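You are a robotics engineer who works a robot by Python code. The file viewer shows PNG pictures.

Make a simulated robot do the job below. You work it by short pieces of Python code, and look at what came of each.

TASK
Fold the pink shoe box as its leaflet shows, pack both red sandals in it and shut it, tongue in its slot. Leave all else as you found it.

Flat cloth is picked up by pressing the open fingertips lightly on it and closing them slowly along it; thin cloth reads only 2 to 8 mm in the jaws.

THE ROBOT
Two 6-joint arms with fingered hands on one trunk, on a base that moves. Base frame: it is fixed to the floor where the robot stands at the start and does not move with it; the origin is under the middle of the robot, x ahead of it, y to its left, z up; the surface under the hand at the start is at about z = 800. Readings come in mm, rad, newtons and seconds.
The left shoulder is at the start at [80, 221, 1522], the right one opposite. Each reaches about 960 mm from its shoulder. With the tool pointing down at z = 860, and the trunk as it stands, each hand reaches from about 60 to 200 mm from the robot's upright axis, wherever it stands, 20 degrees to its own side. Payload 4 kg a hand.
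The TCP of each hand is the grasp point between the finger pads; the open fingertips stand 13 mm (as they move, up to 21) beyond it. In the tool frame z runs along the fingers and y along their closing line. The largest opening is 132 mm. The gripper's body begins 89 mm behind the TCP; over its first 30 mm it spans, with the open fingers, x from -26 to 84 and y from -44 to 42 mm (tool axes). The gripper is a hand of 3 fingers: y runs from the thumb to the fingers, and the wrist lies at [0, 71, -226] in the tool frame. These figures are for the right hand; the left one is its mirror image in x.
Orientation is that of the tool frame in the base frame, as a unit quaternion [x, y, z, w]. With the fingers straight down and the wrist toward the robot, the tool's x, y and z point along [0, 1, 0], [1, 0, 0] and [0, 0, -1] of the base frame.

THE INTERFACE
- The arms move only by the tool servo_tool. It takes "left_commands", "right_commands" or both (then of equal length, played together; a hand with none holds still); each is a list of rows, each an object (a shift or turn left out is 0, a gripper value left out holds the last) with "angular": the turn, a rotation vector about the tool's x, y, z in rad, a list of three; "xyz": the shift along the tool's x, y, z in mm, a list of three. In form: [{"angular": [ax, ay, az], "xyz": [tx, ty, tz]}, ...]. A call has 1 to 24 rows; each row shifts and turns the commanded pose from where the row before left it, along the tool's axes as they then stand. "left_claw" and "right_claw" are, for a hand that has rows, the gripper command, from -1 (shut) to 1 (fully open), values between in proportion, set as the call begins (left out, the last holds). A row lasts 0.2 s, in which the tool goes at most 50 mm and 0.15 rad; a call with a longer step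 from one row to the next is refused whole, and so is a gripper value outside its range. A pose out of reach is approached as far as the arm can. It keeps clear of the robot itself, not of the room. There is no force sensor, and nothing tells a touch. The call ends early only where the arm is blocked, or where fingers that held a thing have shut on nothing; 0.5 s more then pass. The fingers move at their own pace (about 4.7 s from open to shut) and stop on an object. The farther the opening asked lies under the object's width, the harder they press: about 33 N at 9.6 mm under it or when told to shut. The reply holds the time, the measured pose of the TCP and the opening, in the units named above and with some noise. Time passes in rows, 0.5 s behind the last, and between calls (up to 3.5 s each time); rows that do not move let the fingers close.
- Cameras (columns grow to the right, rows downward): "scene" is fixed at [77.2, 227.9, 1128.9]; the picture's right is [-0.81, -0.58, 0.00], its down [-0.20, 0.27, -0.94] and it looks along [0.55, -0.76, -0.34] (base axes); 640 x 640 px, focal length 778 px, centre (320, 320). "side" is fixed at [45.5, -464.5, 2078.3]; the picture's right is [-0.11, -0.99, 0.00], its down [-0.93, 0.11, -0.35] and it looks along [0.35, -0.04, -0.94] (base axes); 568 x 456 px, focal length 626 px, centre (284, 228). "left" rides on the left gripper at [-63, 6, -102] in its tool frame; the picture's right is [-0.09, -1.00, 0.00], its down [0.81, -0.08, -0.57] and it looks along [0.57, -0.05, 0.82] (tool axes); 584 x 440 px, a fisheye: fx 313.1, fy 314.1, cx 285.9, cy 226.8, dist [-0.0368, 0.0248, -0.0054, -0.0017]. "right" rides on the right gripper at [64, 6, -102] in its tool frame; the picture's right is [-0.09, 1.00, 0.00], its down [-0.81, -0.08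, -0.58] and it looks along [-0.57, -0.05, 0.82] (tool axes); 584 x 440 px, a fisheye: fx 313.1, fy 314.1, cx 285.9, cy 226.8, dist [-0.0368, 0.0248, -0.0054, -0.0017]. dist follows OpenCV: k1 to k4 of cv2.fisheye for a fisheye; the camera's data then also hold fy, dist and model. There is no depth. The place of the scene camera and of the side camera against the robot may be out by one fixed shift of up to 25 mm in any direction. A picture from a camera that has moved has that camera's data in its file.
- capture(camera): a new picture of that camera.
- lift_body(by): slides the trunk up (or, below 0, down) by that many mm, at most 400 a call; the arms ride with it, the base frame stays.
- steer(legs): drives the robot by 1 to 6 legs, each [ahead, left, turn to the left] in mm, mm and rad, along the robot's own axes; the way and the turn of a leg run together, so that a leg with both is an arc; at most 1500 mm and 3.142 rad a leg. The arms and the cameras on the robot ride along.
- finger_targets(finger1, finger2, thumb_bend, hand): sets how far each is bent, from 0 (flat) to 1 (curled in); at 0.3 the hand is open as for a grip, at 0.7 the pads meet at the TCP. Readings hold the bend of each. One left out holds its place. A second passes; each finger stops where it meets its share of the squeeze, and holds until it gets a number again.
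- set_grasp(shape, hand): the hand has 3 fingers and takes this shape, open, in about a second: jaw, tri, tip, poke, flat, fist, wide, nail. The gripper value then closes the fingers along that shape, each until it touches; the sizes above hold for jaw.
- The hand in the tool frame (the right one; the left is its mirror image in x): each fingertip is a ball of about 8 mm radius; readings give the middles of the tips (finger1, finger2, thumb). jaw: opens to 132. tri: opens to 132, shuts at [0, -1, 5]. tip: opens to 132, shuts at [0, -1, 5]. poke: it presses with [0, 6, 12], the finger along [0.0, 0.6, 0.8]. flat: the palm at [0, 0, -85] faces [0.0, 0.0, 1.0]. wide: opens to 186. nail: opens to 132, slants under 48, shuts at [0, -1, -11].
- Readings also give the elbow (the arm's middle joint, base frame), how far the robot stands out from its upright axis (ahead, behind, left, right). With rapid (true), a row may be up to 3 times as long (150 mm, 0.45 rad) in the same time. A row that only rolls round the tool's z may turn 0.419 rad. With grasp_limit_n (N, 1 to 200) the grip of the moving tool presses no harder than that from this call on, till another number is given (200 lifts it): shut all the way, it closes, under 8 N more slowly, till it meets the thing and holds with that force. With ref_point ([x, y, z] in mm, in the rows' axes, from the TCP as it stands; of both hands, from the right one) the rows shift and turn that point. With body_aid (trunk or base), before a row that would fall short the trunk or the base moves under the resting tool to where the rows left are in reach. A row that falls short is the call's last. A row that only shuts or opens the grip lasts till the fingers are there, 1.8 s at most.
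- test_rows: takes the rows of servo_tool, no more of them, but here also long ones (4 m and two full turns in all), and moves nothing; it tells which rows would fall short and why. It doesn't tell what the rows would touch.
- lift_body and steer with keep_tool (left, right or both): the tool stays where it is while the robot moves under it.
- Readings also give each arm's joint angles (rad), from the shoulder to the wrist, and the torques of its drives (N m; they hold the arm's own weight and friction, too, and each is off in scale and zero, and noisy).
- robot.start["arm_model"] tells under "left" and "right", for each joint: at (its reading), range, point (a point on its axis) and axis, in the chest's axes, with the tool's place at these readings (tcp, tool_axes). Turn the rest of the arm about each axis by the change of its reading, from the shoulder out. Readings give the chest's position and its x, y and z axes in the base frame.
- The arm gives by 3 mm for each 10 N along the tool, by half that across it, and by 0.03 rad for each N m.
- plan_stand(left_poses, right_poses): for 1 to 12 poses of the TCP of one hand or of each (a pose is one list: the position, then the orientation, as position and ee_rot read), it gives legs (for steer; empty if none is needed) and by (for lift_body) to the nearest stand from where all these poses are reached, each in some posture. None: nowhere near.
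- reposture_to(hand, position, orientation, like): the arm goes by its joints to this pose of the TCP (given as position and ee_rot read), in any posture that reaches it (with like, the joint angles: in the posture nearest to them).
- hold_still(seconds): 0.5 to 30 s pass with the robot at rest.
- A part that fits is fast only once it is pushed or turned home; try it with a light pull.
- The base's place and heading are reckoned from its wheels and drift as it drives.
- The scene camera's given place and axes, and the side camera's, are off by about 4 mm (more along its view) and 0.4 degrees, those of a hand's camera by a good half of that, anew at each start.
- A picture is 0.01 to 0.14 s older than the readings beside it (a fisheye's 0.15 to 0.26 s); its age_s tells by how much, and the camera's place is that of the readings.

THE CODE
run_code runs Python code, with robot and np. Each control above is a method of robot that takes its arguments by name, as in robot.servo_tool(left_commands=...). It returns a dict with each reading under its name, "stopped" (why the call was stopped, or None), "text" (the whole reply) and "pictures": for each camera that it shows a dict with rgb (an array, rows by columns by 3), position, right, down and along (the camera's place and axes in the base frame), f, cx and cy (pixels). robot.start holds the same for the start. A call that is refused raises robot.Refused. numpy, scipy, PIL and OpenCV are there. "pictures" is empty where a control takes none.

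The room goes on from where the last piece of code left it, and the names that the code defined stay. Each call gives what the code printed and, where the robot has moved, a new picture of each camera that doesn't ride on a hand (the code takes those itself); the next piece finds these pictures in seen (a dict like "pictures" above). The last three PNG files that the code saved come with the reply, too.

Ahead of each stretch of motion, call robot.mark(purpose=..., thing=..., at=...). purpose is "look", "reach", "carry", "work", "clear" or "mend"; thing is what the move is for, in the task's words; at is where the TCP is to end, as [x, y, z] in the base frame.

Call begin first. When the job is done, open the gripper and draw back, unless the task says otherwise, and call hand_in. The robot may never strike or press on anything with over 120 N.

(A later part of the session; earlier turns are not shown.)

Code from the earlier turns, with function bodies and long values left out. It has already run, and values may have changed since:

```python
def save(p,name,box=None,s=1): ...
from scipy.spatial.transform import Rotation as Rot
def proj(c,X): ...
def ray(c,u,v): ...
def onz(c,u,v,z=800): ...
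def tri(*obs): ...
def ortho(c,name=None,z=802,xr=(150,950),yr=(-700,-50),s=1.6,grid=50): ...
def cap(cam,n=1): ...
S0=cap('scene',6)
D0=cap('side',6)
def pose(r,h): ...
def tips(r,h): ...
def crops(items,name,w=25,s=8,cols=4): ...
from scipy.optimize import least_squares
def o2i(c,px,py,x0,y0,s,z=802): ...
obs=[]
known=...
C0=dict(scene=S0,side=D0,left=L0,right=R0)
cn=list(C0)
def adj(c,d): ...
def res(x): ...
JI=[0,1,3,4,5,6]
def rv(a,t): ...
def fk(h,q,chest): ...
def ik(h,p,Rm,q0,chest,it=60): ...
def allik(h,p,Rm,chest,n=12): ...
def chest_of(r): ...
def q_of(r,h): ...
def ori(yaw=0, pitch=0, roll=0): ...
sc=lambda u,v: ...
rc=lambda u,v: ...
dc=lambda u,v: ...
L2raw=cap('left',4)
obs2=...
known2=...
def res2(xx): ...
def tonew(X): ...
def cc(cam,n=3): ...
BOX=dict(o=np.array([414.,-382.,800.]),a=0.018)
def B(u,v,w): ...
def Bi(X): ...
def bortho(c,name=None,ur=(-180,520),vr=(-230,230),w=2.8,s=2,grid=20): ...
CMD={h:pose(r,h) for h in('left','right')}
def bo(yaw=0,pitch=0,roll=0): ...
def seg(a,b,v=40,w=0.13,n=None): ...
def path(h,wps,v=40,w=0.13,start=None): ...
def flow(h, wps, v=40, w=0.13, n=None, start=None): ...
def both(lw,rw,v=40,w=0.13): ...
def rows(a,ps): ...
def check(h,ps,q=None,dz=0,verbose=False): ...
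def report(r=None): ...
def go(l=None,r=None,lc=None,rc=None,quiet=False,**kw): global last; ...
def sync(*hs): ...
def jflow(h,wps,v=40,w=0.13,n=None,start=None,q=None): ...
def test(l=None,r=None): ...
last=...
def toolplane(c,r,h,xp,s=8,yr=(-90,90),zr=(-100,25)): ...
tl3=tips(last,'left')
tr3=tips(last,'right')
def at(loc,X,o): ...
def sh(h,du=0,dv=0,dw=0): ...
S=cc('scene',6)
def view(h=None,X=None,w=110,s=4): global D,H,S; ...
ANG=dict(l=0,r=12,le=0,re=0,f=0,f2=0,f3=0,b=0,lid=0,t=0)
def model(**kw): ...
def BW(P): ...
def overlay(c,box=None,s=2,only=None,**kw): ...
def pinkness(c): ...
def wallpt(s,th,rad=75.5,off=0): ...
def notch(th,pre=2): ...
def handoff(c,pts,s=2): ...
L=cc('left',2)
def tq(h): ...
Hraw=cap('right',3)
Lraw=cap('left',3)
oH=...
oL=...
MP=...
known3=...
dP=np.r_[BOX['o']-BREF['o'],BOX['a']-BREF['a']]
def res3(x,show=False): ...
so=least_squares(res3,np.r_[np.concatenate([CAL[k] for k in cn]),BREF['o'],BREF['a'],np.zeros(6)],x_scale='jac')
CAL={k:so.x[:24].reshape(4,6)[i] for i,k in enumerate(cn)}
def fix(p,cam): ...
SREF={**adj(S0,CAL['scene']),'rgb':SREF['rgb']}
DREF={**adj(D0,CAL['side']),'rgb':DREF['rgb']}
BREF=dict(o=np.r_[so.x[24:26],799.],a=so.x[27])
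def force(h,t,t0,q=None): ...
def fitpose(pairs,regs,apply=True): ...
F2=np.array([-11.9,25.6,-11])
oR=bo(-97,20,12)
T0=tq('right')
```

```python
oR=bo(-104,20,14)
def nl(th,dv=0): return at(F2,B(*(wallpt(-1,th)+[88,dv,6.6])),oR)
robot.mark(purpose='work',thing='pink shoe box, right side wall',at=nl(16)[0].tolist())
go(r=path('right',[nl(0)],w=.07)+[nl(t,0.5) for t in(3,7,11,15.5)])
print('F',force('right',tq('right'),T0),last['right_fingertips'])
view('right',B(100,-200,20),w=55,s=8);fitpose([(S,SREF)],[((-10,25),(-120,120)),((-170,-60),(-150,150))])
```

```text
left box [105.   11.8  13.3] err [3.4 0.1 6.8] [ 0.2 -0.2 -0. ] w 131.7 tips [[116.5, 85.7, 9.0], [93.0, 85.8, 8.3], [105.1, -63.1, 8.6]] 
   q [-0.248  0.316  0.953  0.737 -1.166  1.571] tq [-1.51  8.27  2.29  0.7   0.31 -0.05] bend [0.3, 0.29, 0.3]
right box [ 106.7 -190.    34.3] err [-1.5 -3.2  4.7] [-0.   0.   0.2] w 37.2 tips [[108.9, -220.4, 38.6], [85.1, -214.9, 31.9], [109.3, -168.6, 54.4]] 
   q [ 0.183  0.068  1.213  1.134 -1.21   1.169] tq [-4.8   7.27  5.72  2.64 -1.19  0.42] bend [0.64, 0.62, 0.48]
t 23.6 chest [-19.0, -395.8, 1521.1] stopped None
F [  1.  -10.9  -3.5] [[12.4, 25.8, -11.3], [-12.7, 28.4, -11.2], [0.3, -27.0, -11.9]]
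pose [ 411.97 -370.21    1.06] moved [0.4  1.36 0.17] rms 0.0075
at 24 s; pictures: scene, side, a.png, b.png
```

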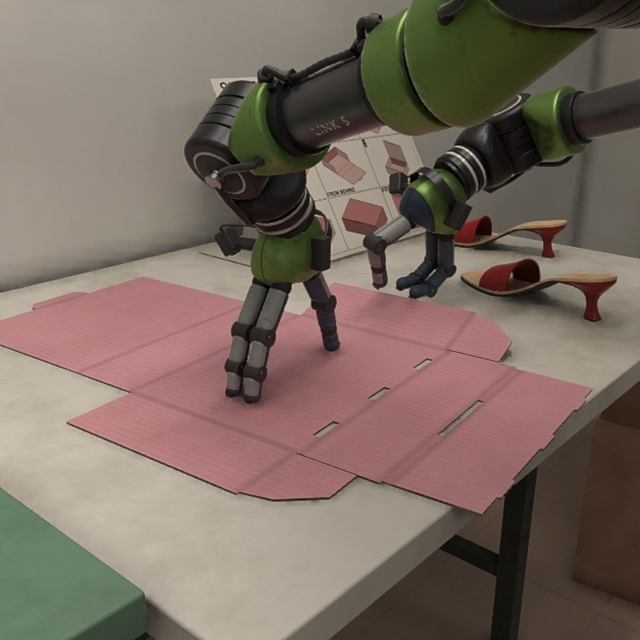

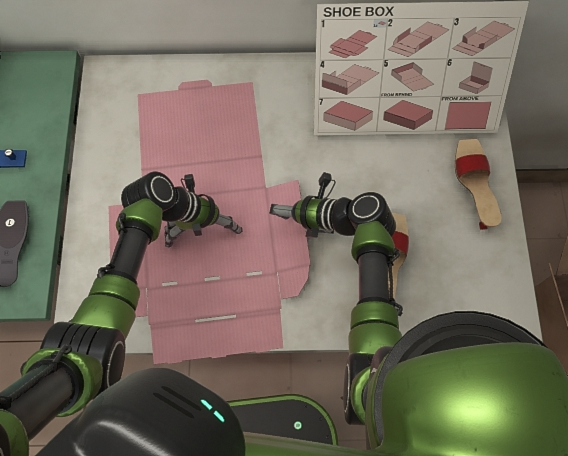

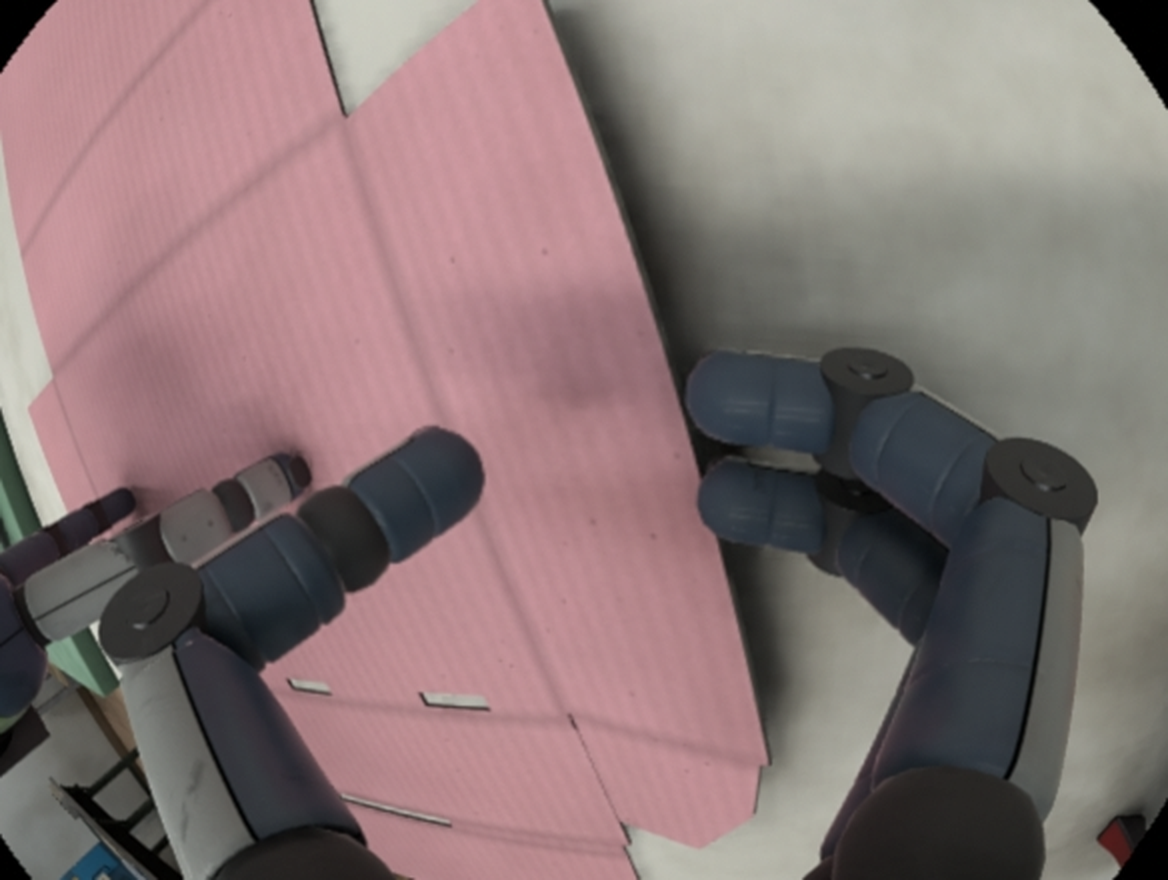

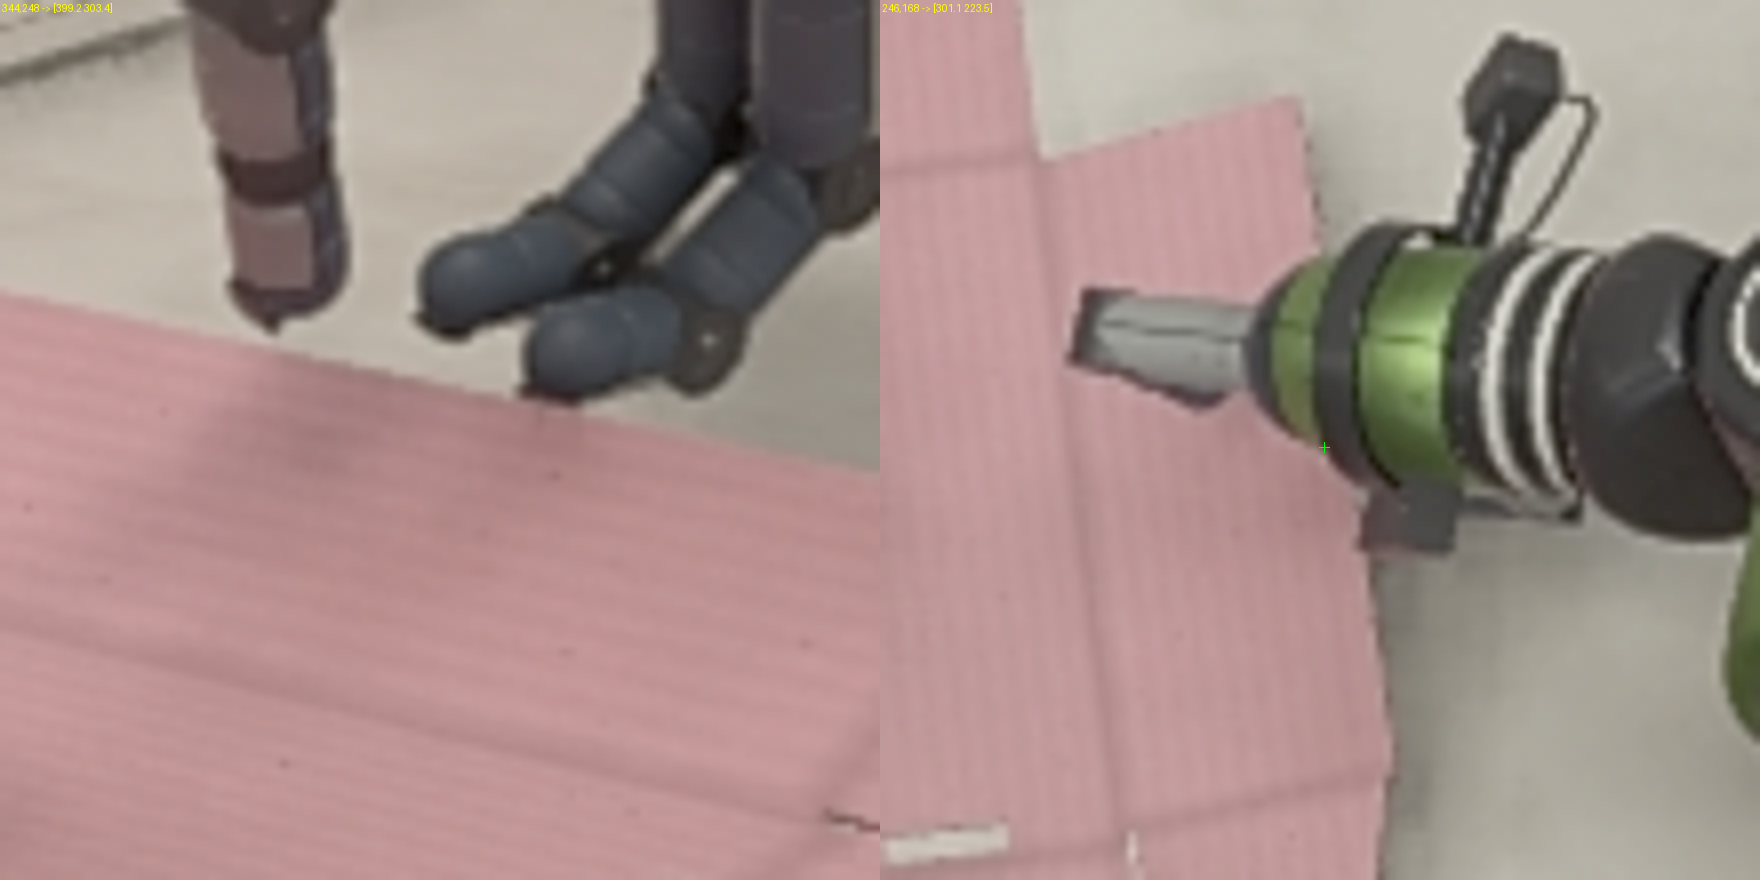

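```python
last=robot.finger_targets(finger1=0.53,hand='right');report()
print('F',force('right',tq('right'),T0),last['right_fingertips'])
view('right',B(100,-200,20),w=55,s=8)
```

```text
left box [104.8  10.2  14. ] err [3.6 0.  7.5] [ 0.2 -0.2 -0. ] w 131.1 tips [[116.4, 84.0, 9.7], [93.0, 83.8, 9.9], [104.8, -64.8, 9.3]] 
   q [-0.248  0.316  0.953  0.737 -1.166  1.571] tq [-1.67  8.54  1.81  1.14  0.12 -0.03] bend [0.3, 0.3, 0.3]
right box [ 105.9 -191.    34.5] err [-1.6 -2.7  4.9] [-0.   0.   0.2] w 51.6 tips [[109.6, -226.4, 20.4], [85.3, -214.6, 33.4], [108.5, -169.6, 54.6]] 
   q [ 0.185  0.068  1.216  1.133 -1.211  1.169] tq [-5.24  7.06  5.26  2.69 -1.17  0.42] bend [0.53, 0.64, 0.48]
t 25.1 chest [-19.0, -395.5, 1521.1] stopped None
F [  0.1 -12.1  -1.9] [[11.3, 36.3, 4.7], [-11.9, 26.5, -11.7], [0.3, -27.0, -11.9]]
at 25 s; pictures: scene, side, a.png, b.png
```

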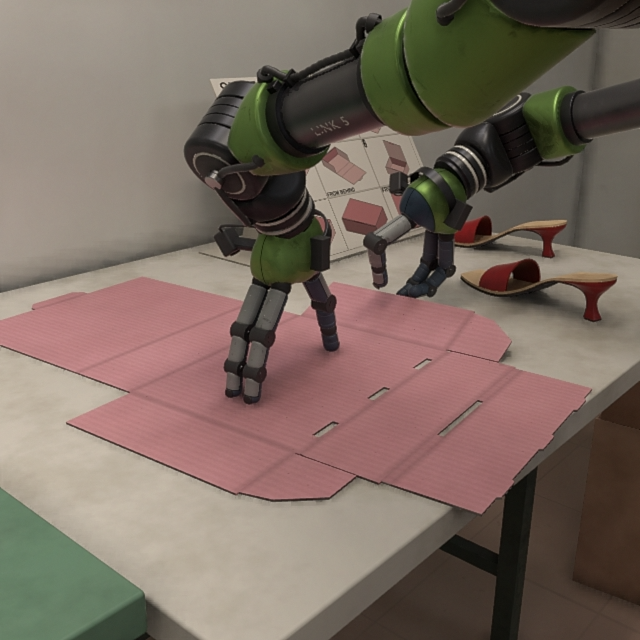

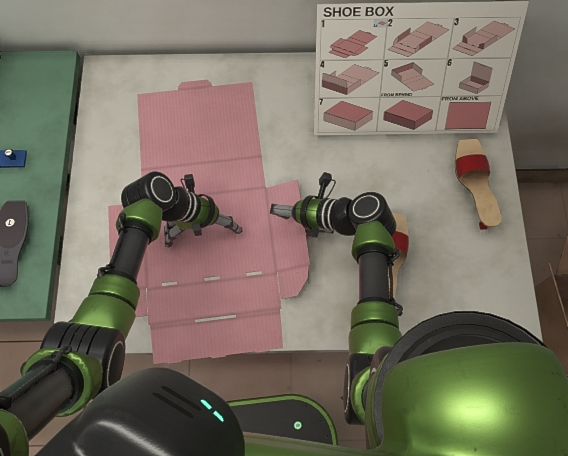

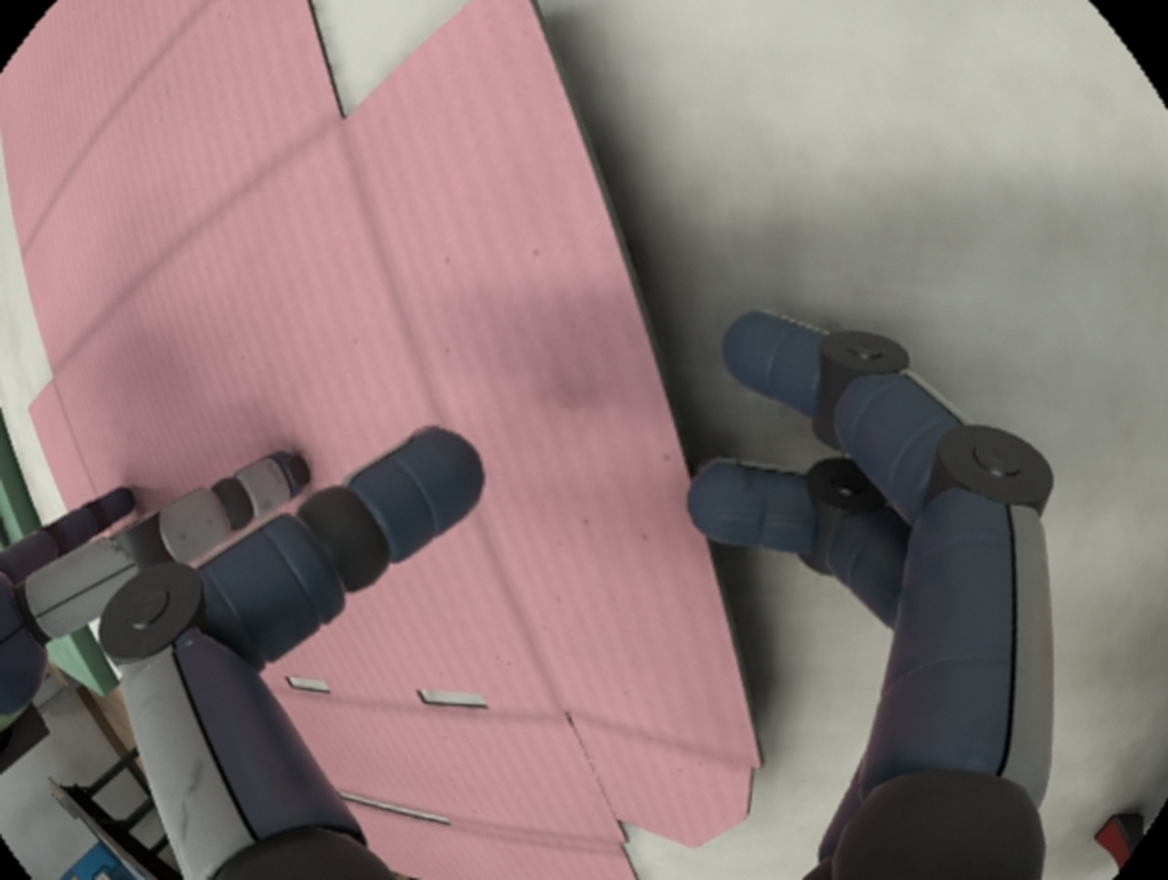

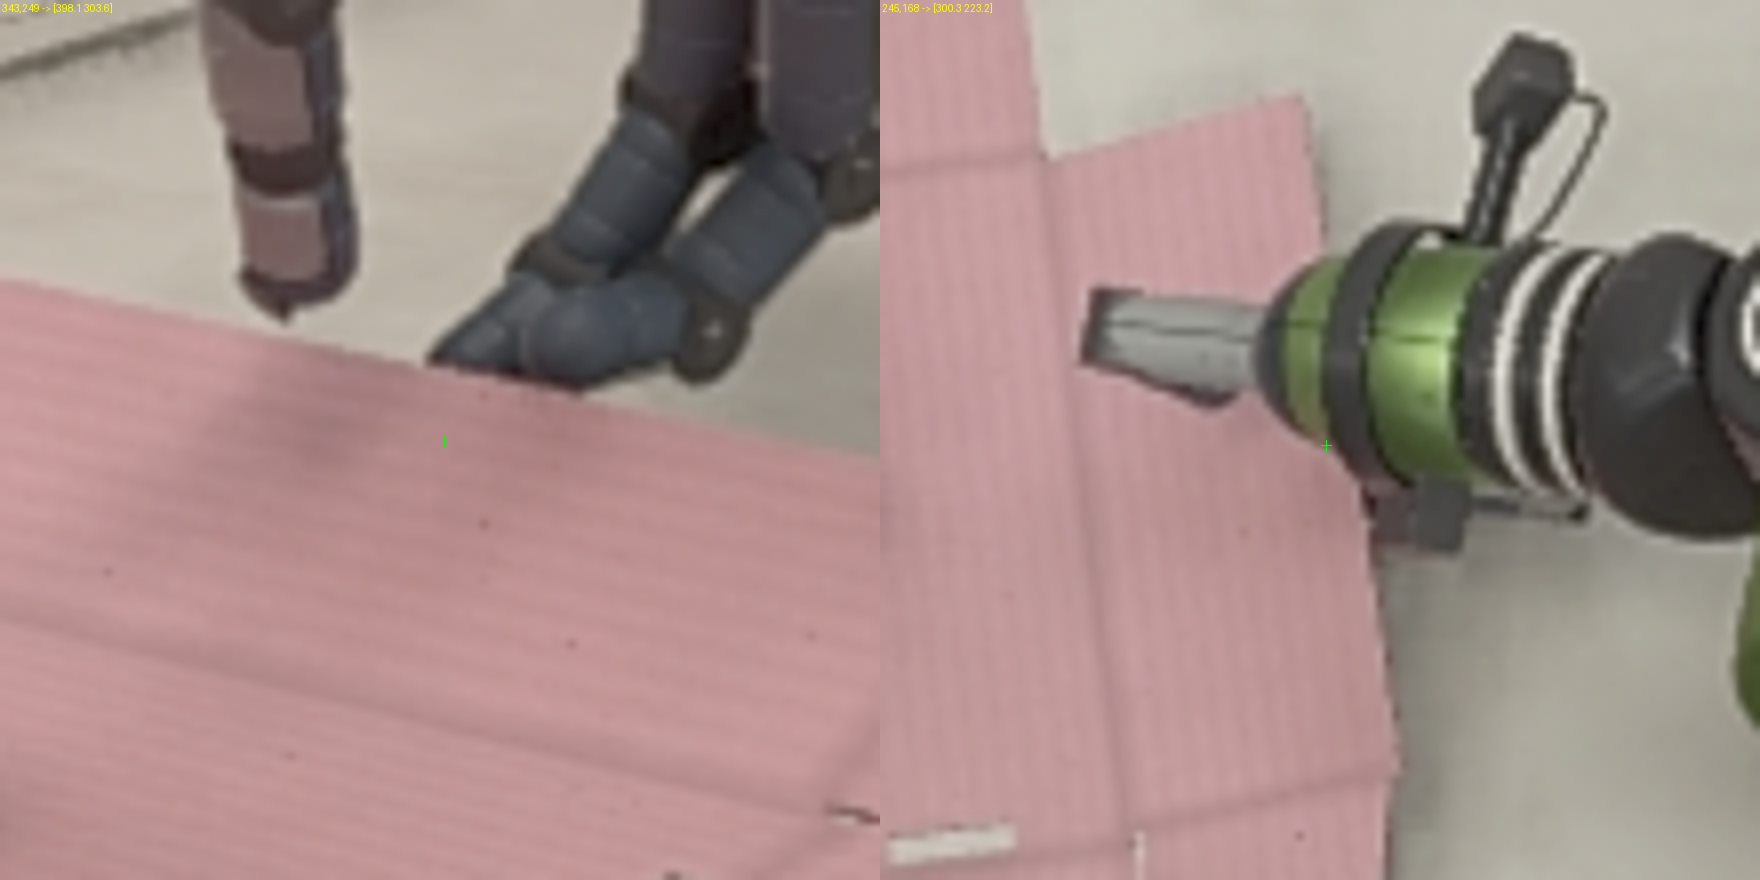

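```python
H=cc('right',2);save(toolplane(H,last,'right',22),'a.png');print(robot.capture(camera='right').keys())
print(robot.test_rows(right_commands=[dict(xyz=[0,0,0])])['text'],tips(last,'right'))
```

```text
dict_keys(['stopped', 'text', 'taken', 'pictures'])
every row is in reach
right fingertips at the last pose, as now bent (base frame): [[524.0, -591.0, 818.0], [499.0, -579.0, 830.0], [522.0, -535.0, 852.0]] [[ 523.985 -595.48   820.393]
 [ 499.525 -583.859  833.427]
 [ 522.303 -538.664  854.635]]
at 25 s; pictures: scene, side, a.png
```

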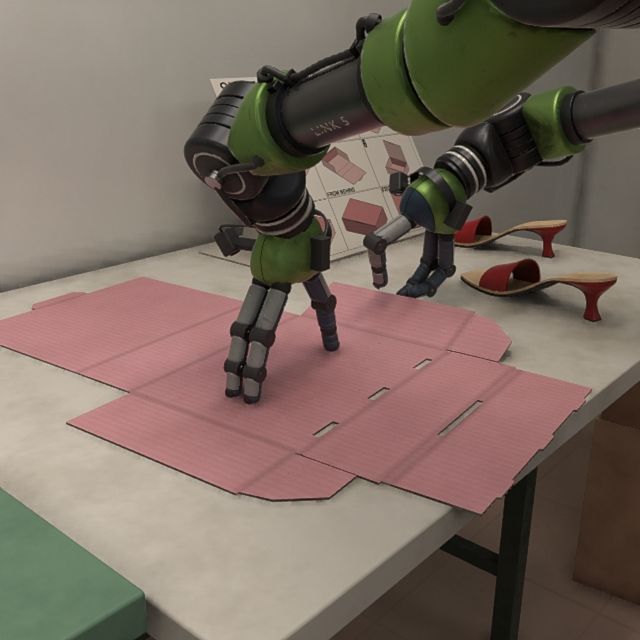

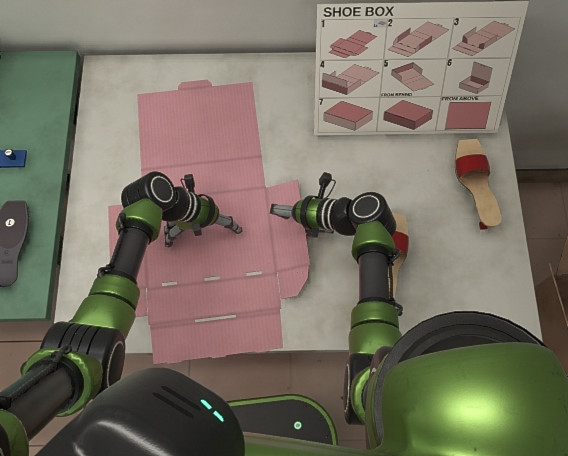

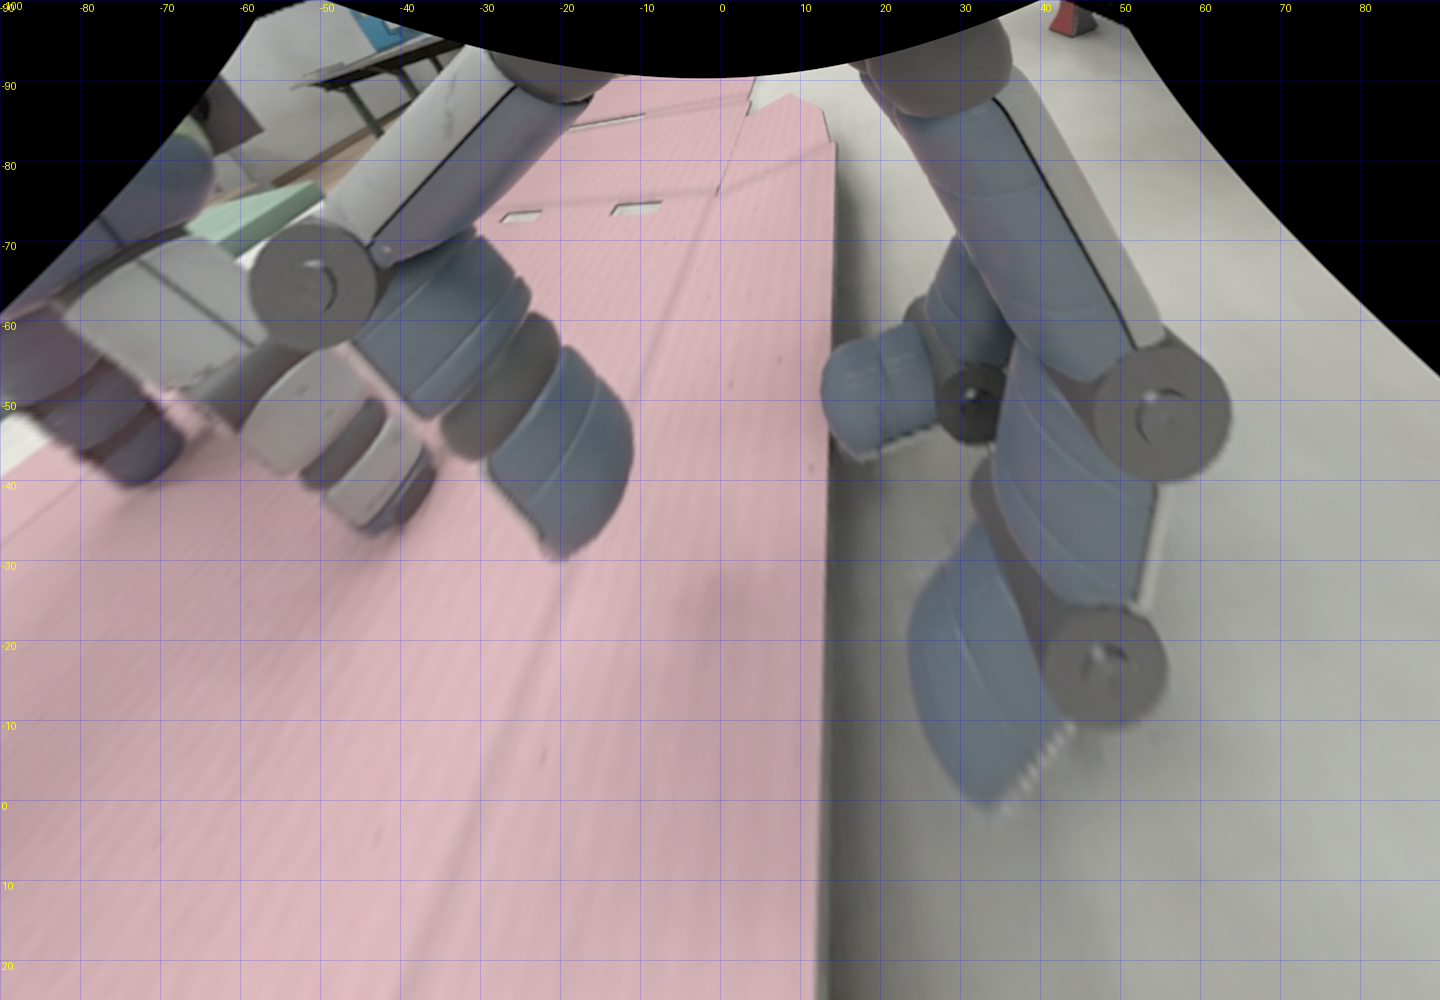

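```python
N2=np.array([-11.9,23.5,-0.3]);F1=np.array([11.5,36.3,4.7])
piv=CMD['right'][0]+CMD['right'][1].apply(N2);err=pose(last,'right')[0]-CMD['right'][0]
def about(h,loc,X,oris,w=0.1):
    out=[];o=CMD[h][1]
    for n in oris:
        out+=[at(loc,X,p[1]) for p in seg((X,o),(X,n),w=w)];o=n
    return out
pr=about('right',N2,piv,[bo(-96,23,0),bo(-76,35,-6)])
for p in pr: print(Bi(p[0]+err+p[1].apply(F1)).round(1))
check('right',pr)
if test(r=pr):
    go(r=pr);print('F',force('right',tq('right'),T0),last['right_fingertips'])
    view('right',B(100,-200,20),w=55,s=8);fitpose([(S,SREF)],[((-10,25),(-120,120)),((-170,-60),(-150,150))])
```

```text
[ 110.4 -225.2   18.9]
[ 111.  -223.9   17.4]
[ 111.5 -222.4   15.9]
[ 111.7 -221.    14.4]
[ 112.4 -218.8   13.5]
[ 112.9 -216.5   12.6]
[ 113.1 -214.1   11.9]
[ 113.2 -211.7   11.2]
[ 113.1 -209.3   10.6]
right 9 bad [(6, np.float64(0.054)), (7, np.float64(0.111)), (8, np.float64(0.171))] 
  min [ 0.19  0.14  0.38  1.   -1.88  0.92] max [ 0.22  0.57  1.11  1.13 -1.28  1.17] end [ 0.21  0.57  0.43  1.   -1.88  0.92] step [0.01 0.14 0.28 0.03 0.11 0.14]
right hand would fall short: row 8, 9 (row 8: the arm is stretched; short by 1.0 mm and 0.087 rad; the last pose is in reach with the trunk moved by -100.0 mm; with body_aid the robot looks for a place from which the rows are in reach)
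at 25 s; pictures: scene, side
```

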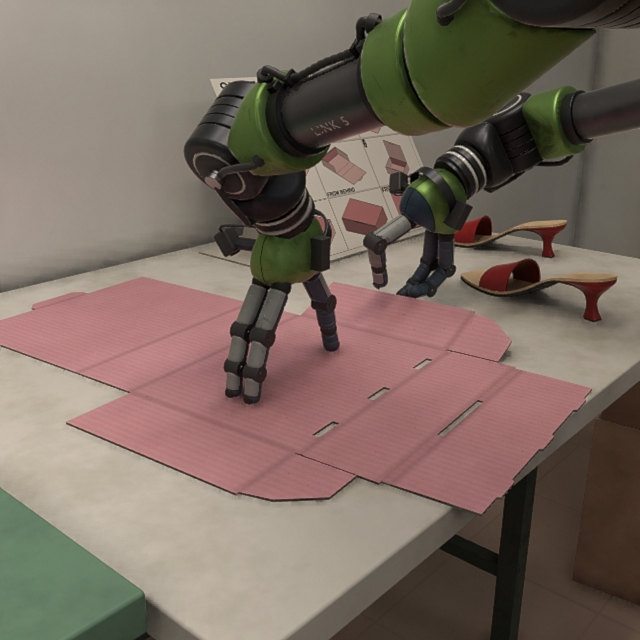

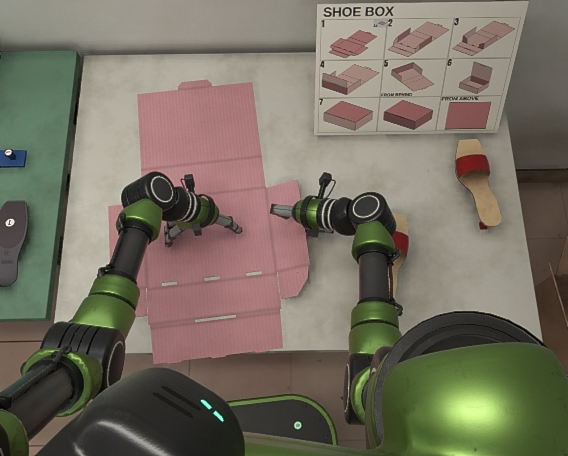

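```python
pr=about('right',N2,piv,[bo(-91,24,-4)])
for p in pr: print(Bi(p[0]+err+p[1].apply(F1)).round(1))
check('right',pr)
if test(r=pr):
    go(r=pr);print('F',force('right',tq('right'),T0),last['right_fingertips'])
    last=robot.finger_targets(finger1=0.61,hand='right');report();print(last['right_fingertips'])
    view('right',B(100,-200,20),w=55,s=8);fitpose([(S,SREF)],[((-10,25),(-120,120)),((-170,-60),(-150,150))])
```

```text
[ 110.6 -225.    18.9]
[ 111.3 -223.4   17.3]
[ 111.9 -221.7   15.8]
[ 112.2 -219.9   14.3]
[ 112.3 -218.1   12.8]
right 5 bad [] 
  min [ 0.19  0.14  0.58  1.06 -1.55  1.07] max [ 0.2   0.48  1.1   1.13 -1.29  1.16] end [ 0.2   0.48  0.58  1.06 -1.55  1.07] step [0.01 0.11 0.2  0.02 0.08 0.05]
every row is in reach
left box [105.  11.  14.] err [3.7 0.8 7.5] [ 0.2 -0.3  0.2] w 132.0 tips [[116.2, 84.9, 9.8], [92.8, 84.6, 9.9], [105.2, -64.0, 9.3]] 
   q [-0.246  0.314  0.956  0.735 -1.166  1.573] tq [-2.3   9.15  1.5   1.31  0.2   0.12] bend [0.3, 0.3, 0.28]
right box [ 102.3 -188.    33.3] err [-1.  -3.7  5.6] [ 0.1  0.2 -0.2] w 51.6 tips [[112.5, -219.1, 13.4], [90.6, -214.4, 35.6], [103.9, -168.2, 55.1]] 
   q [ 0.202  0.433  0.674  1.056 -1.578  1.121] tq [-5.95 13.22  4.75  2.69 -0.44 -0.16] bend [0.53, 0.67, 0.48]
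t 26.8 chest [-18.7, -395.3, 1521.1] stopped None
F [ -3.6 -12.5  -2.7] [[11.3, 36.3, 4.7], [-12.0, 23.4, -12.2], [0.3, -27.0, -11.9]]
left box [104.9  10.7  13.7] err [3.7 0.5 7.2] [ 0.2 -0.3  0.2] w 130.8 tips [[116.2, 84.6, 9.5], [92.8, 84.3, 9.6], [105.2, -64.3, 9.0]] 
   q [-0.248  0.316  0.955  0.733 -1.166  1.574] tq [-1.56  9.25  1.59  1.34  0.04  0.1 ] bend [0.3, 0.3, 0.31]
right box [ 102.2 -188.1   33.4] err [-1.  -3.8  5.7] [-0.   0.3 -0.2] w 39.4 tips [[113.2, -206.7, 19.0], [90.6, -214.3, 37.1], [103.9, -168.3, 55.2]] 
   q [ 0.202  0.433  0.675  1.056 -1.578  1.122] tq [-5.33 12.76  4.98  2.81 -0.29 -0.26] bend [0.61, 0.67, 0.48]
t 27.9 chest [-18.6, -395.5, 1521.1] stopped None
[[11.8, 22.6, 4.8], [-12.1, 22.7, -13.3], [0.3, -27.0, -11.9]]
pose [ 412.39 -369.68    1.24] moved [0.43 0.53 0.18] rms 0.0076
at 28 s; pictures: scene, side, a.png, b.png
```

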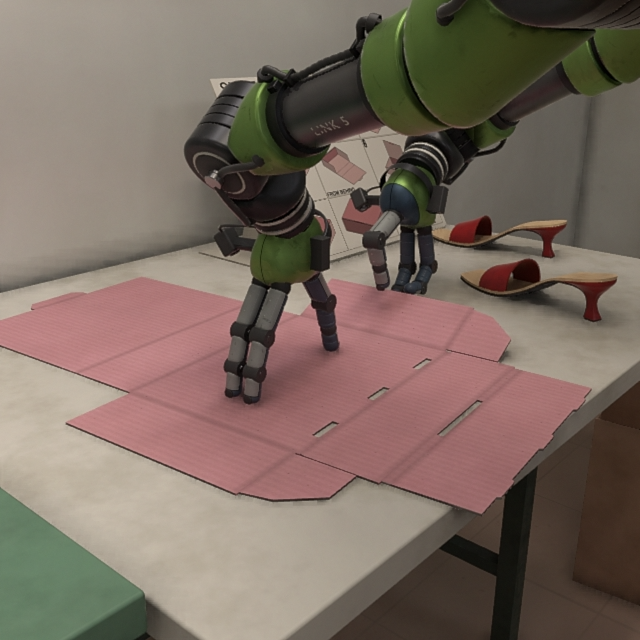

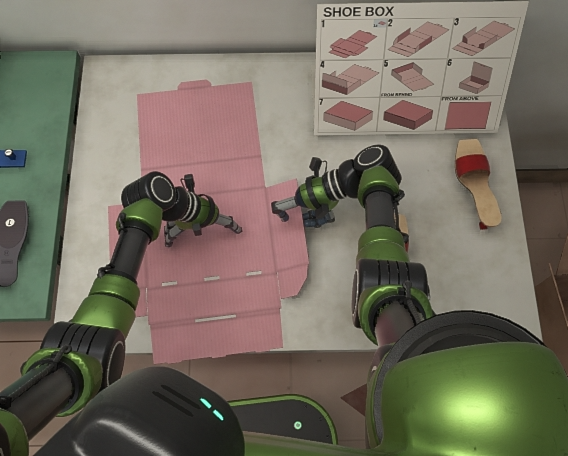

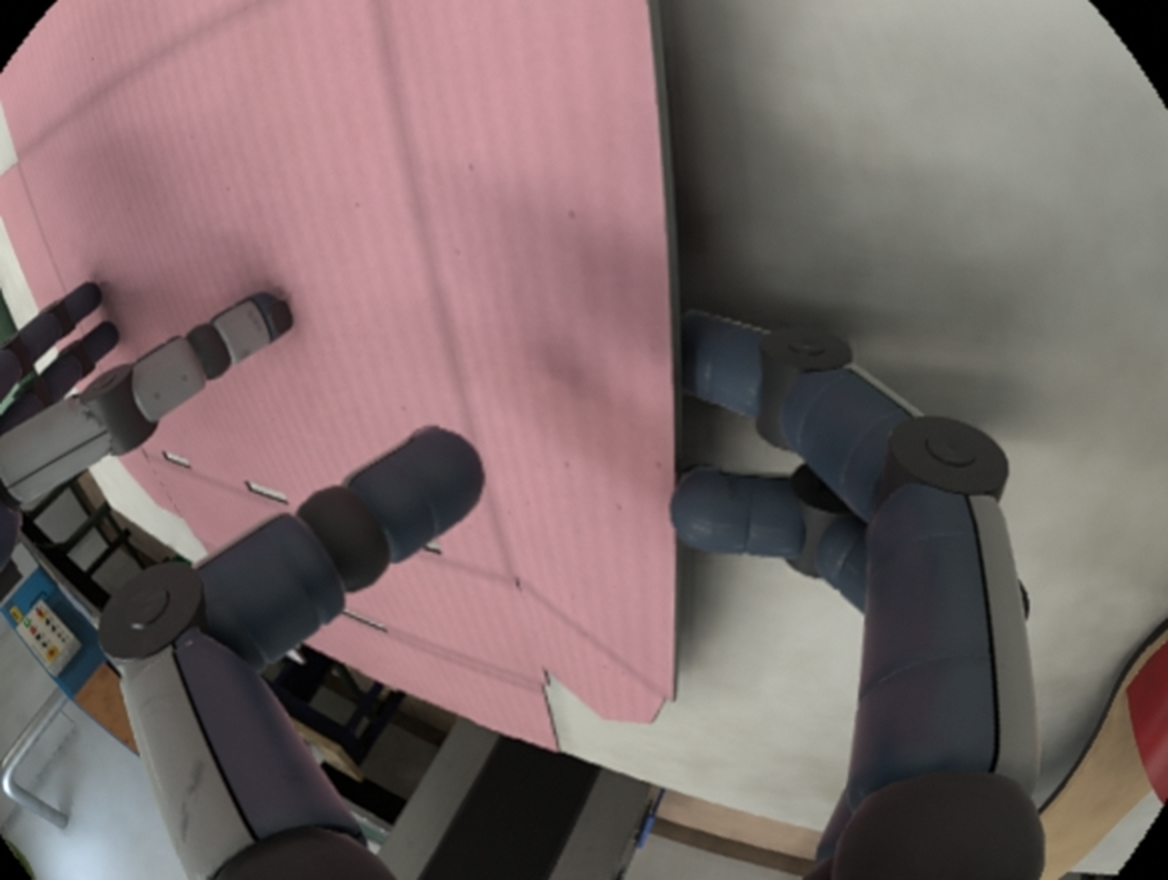

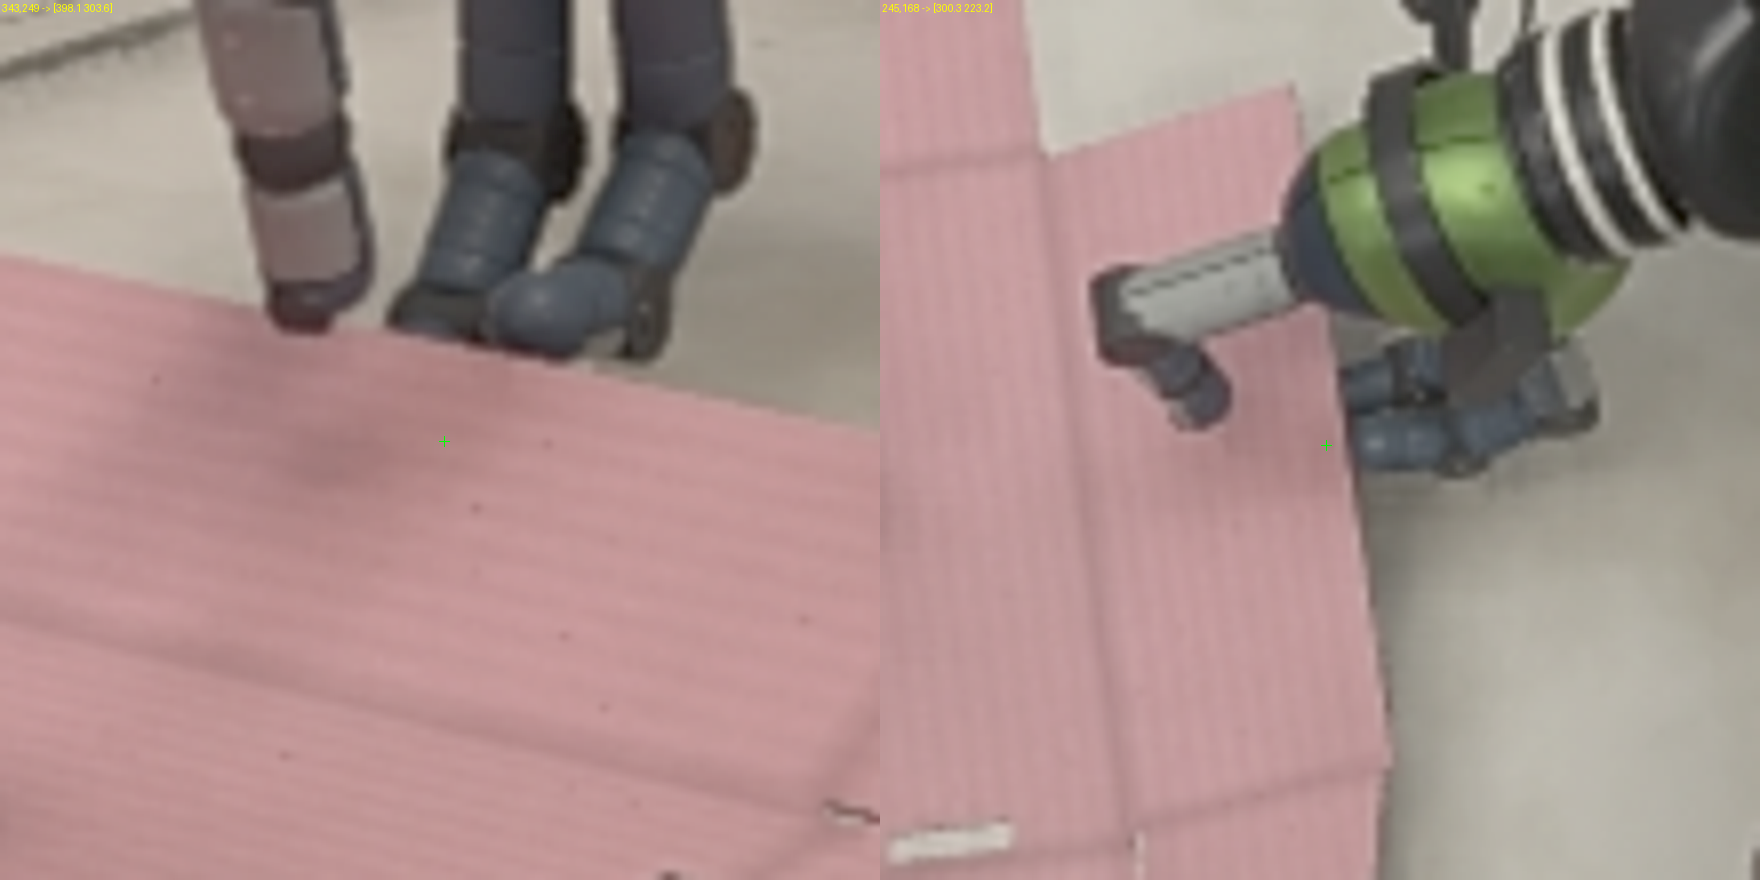

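```python
last=robot.finger_targets(finger2=0.52,hand='right');report()
sync('right');F1=np.array([11.8,22.6,4.8]);oR=bo(-90,22,0)
def rp(th,rad=62,u=112): return at(F1,B(*(wallpt(-1,th,rad,9.4)+[u,0,0])),oR)
robot.mark(purpose='work',thing='pink shoe box, right side wall',at=rp(112)[0].tolist())
go(r=[rp(28,67),rp(36,64)]+[rp(t) for t in np.linspace(45,112,8)])
S=cc('scene',3);H=cc('right',2);print('F',force('right',tq('right'),np.array([0.42,10.99,7.3,0.88,0.01,0.05])))
save(overlay(S,(150,150,640,500),3,only=['floor','r','re'],r=112),'a.png');save(overlay(H,only=['floor','r','re'],r=112),'b.png')
```

```text
left box [104.6  10.2  13.9] err [3.8 0.7 7.4] [ 0.2 -0.3  0.2] w 131.8 tips [[116.1, 84.0, 9.7], [92.7, 83.8, 9.8], [104.8, -64.8, 9.2]] 
   q [-0.25   0.314  0.958  0.731 -1.166  1.578] tq [-1.52  8.21  1.83  0.62  0.38 -0.02] bend [0.3, 0.3, 0.3]
right box [ 101.2 -182.3   30.6] err [-1.4  2.7  2.9] [ 0.2  0.4 -0.3] w 37.2 tips [[112.5, -199.5, 16.6], [88.3, -218.8, 16.4], [102.9, -162.6, 52.5]] 
   q [ 0.197  0.436  0.661  1.063 -1.573  1.115] tq [-0.58 13.97  5.65  1.11 -0.41  0.05] bend [0.62, 0.52, 0.48]
t 29.3 chest [-17.9, -393.6, 1521.2] stopped None
left box [104.6   9.9  13.8] err [3.8 0.4 7.3] [ 0.1 -0.3  0.2] w 131.7 tips [[116.1, 83.7, 9.4], [92.7, 83.5, 9.6], [104.8, -65.1, 9.3]] 
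   q [-0.25   0.316  0.956  0.733 -1.164  1.576] tq [-1.12  7.6   1.45  0.49  0.2   0.07] bend [0.3, 0.3, 0.3]
right box [ 101.9 -104.9   75.7] err [ 1.7 -1.5  0.4] [ 0.  -0.1  0.4] w 45.0 tips [[114.3, -127.4, 57.5], [90.2, -142.0, 62.1], [102.0, -84.3, 96.9]] 
   q [ 0.019  0.248  1.115  1.086 -1.504  1.367] tq [-1.08 12.02  7.    1.4  -0.03  0.05] bend [0.57, 0.52, 0.48]
t 31.9 chest [-18.3, -393.4, 1521.2] stopped None
F [-0.7 -3.3  0.2]
at 32 s; pictures: scene, side, a.png, b.png
```

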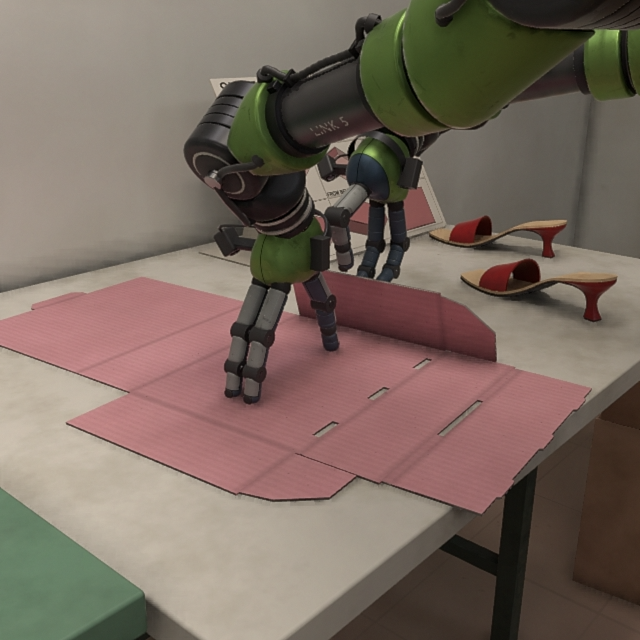

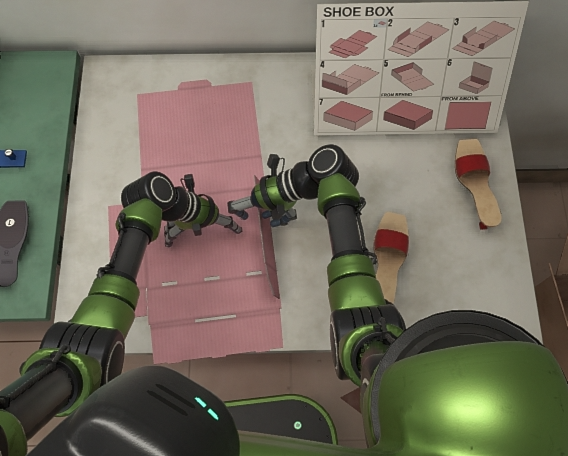

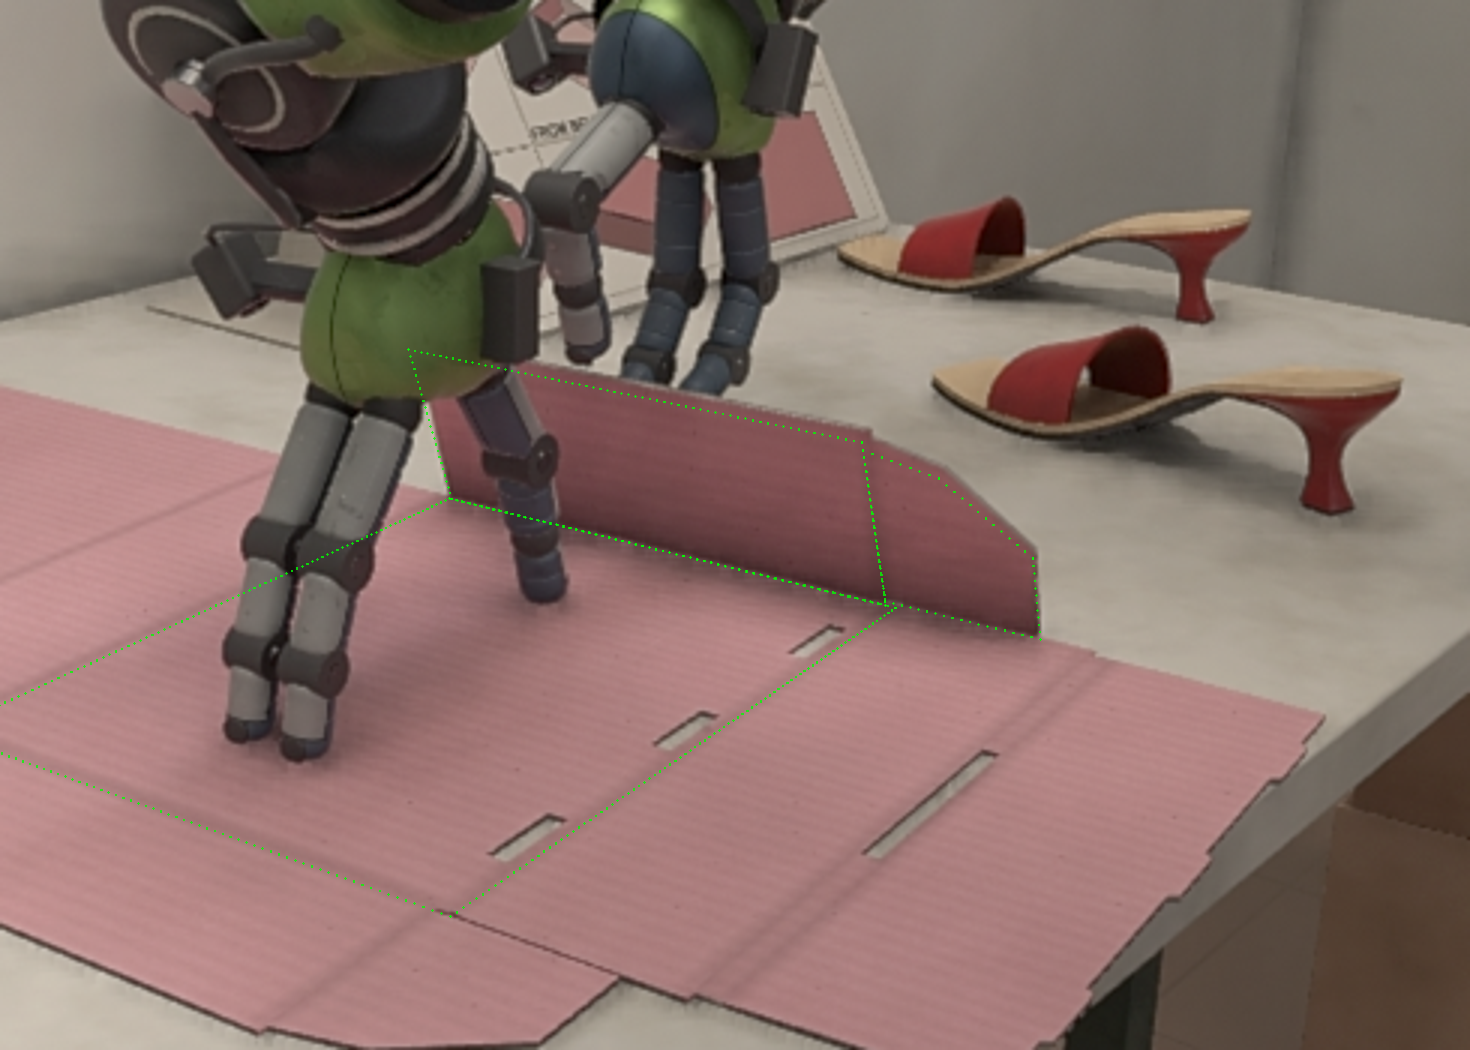

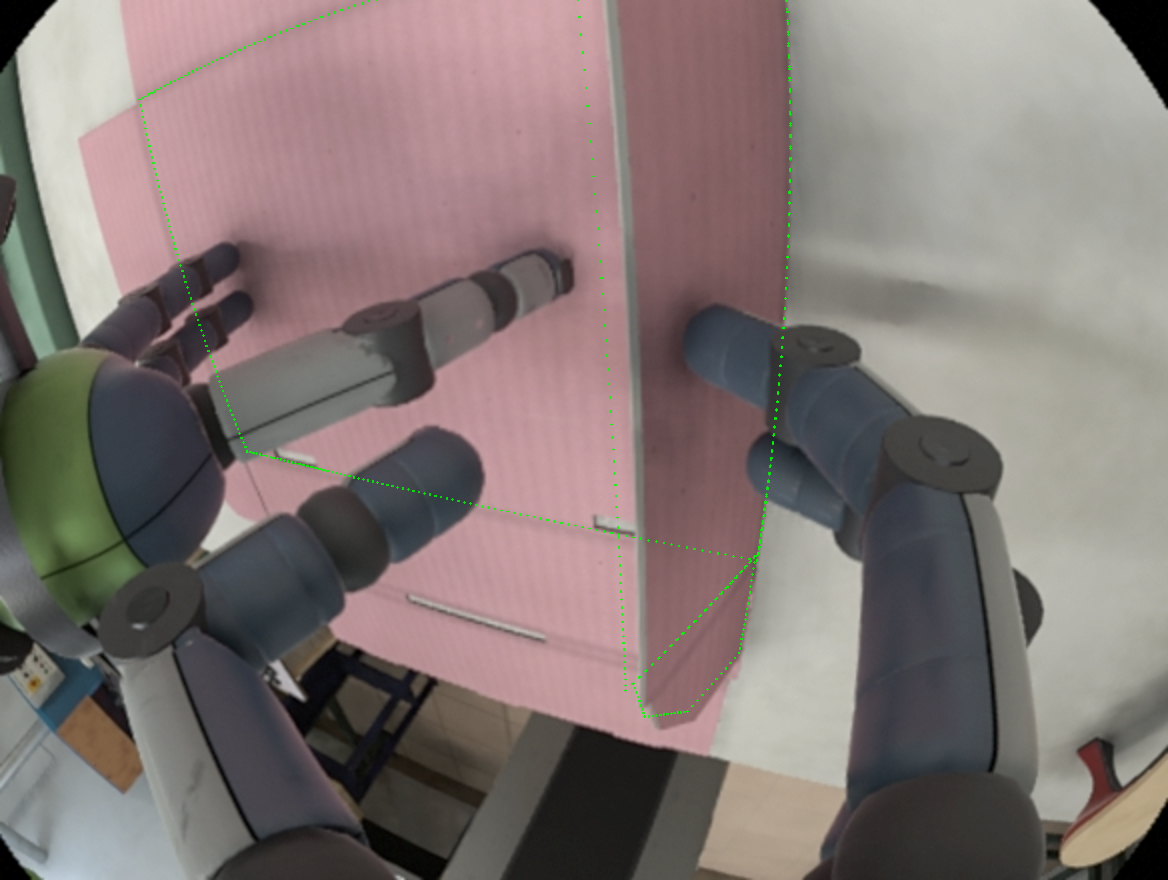

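```python
go(r=[rp(t,64) for t in(100,88,76,68)])
def fitang(c,key,uv,fn,s=2,x0=None):
    # angle such that the model line fn(model) passes through the pixel
    def f(a):
        A,Bq=BW(fn(model(**{key:a[0]})));d=ray(c,*(np.array(uv)/s-.5));n=np.cross(d,Bq-A);return [(A-c['position'])@n/np.linalg.norm(n)]
    return round(least_squares(f,[ANG[key] if x0 is None else x0]).x[0],1)
S=cc('scene',3);H=cc('right',2)
save(overlay(S,(150,150,640,500),3,only=['floor','r','re'],r=80),'a.png');save(overlay(H,only=['floor','r','re'],r=80),'b.png')
```

```text
left box [104.6  10.2  14.2] err [3.8 0.7 7.7] [ 0.  -0.3  0.1] w 131.7 tips [[116.2, 84.0, 9.7], [92.8, 83.8, 9.8], [105.4, -64.4, 9.6]] 
   q [-0.248  0.314  0.958  0.738 -1.168  1.573] tq [-1.93  9.    0.65  0.24  0.34  0.02] bend [0.3, 0.3, 0.21]
right box [  98.9 -150.6   71.7] err [-1.3 -0.   1.6] [ 0.1 -0.1  0.3] w 36.7 tips [[111.0, -163.8, 56.6], [87.2, -187.6, 58.0], [99.1, -130.0, 92.9]] 
   q [ 0.12   0.262  1.079  1.066 -1.581  1.299] tq [-0.09 11.97  6.81  0.88 -0.25  0.13] bend [0.62, 0.52, 0.48]
t 33.3 chest [-18.4, -393.2, 1521.2] stopped None
at 33 s; pictures: scene, side, a.png, b.png
```

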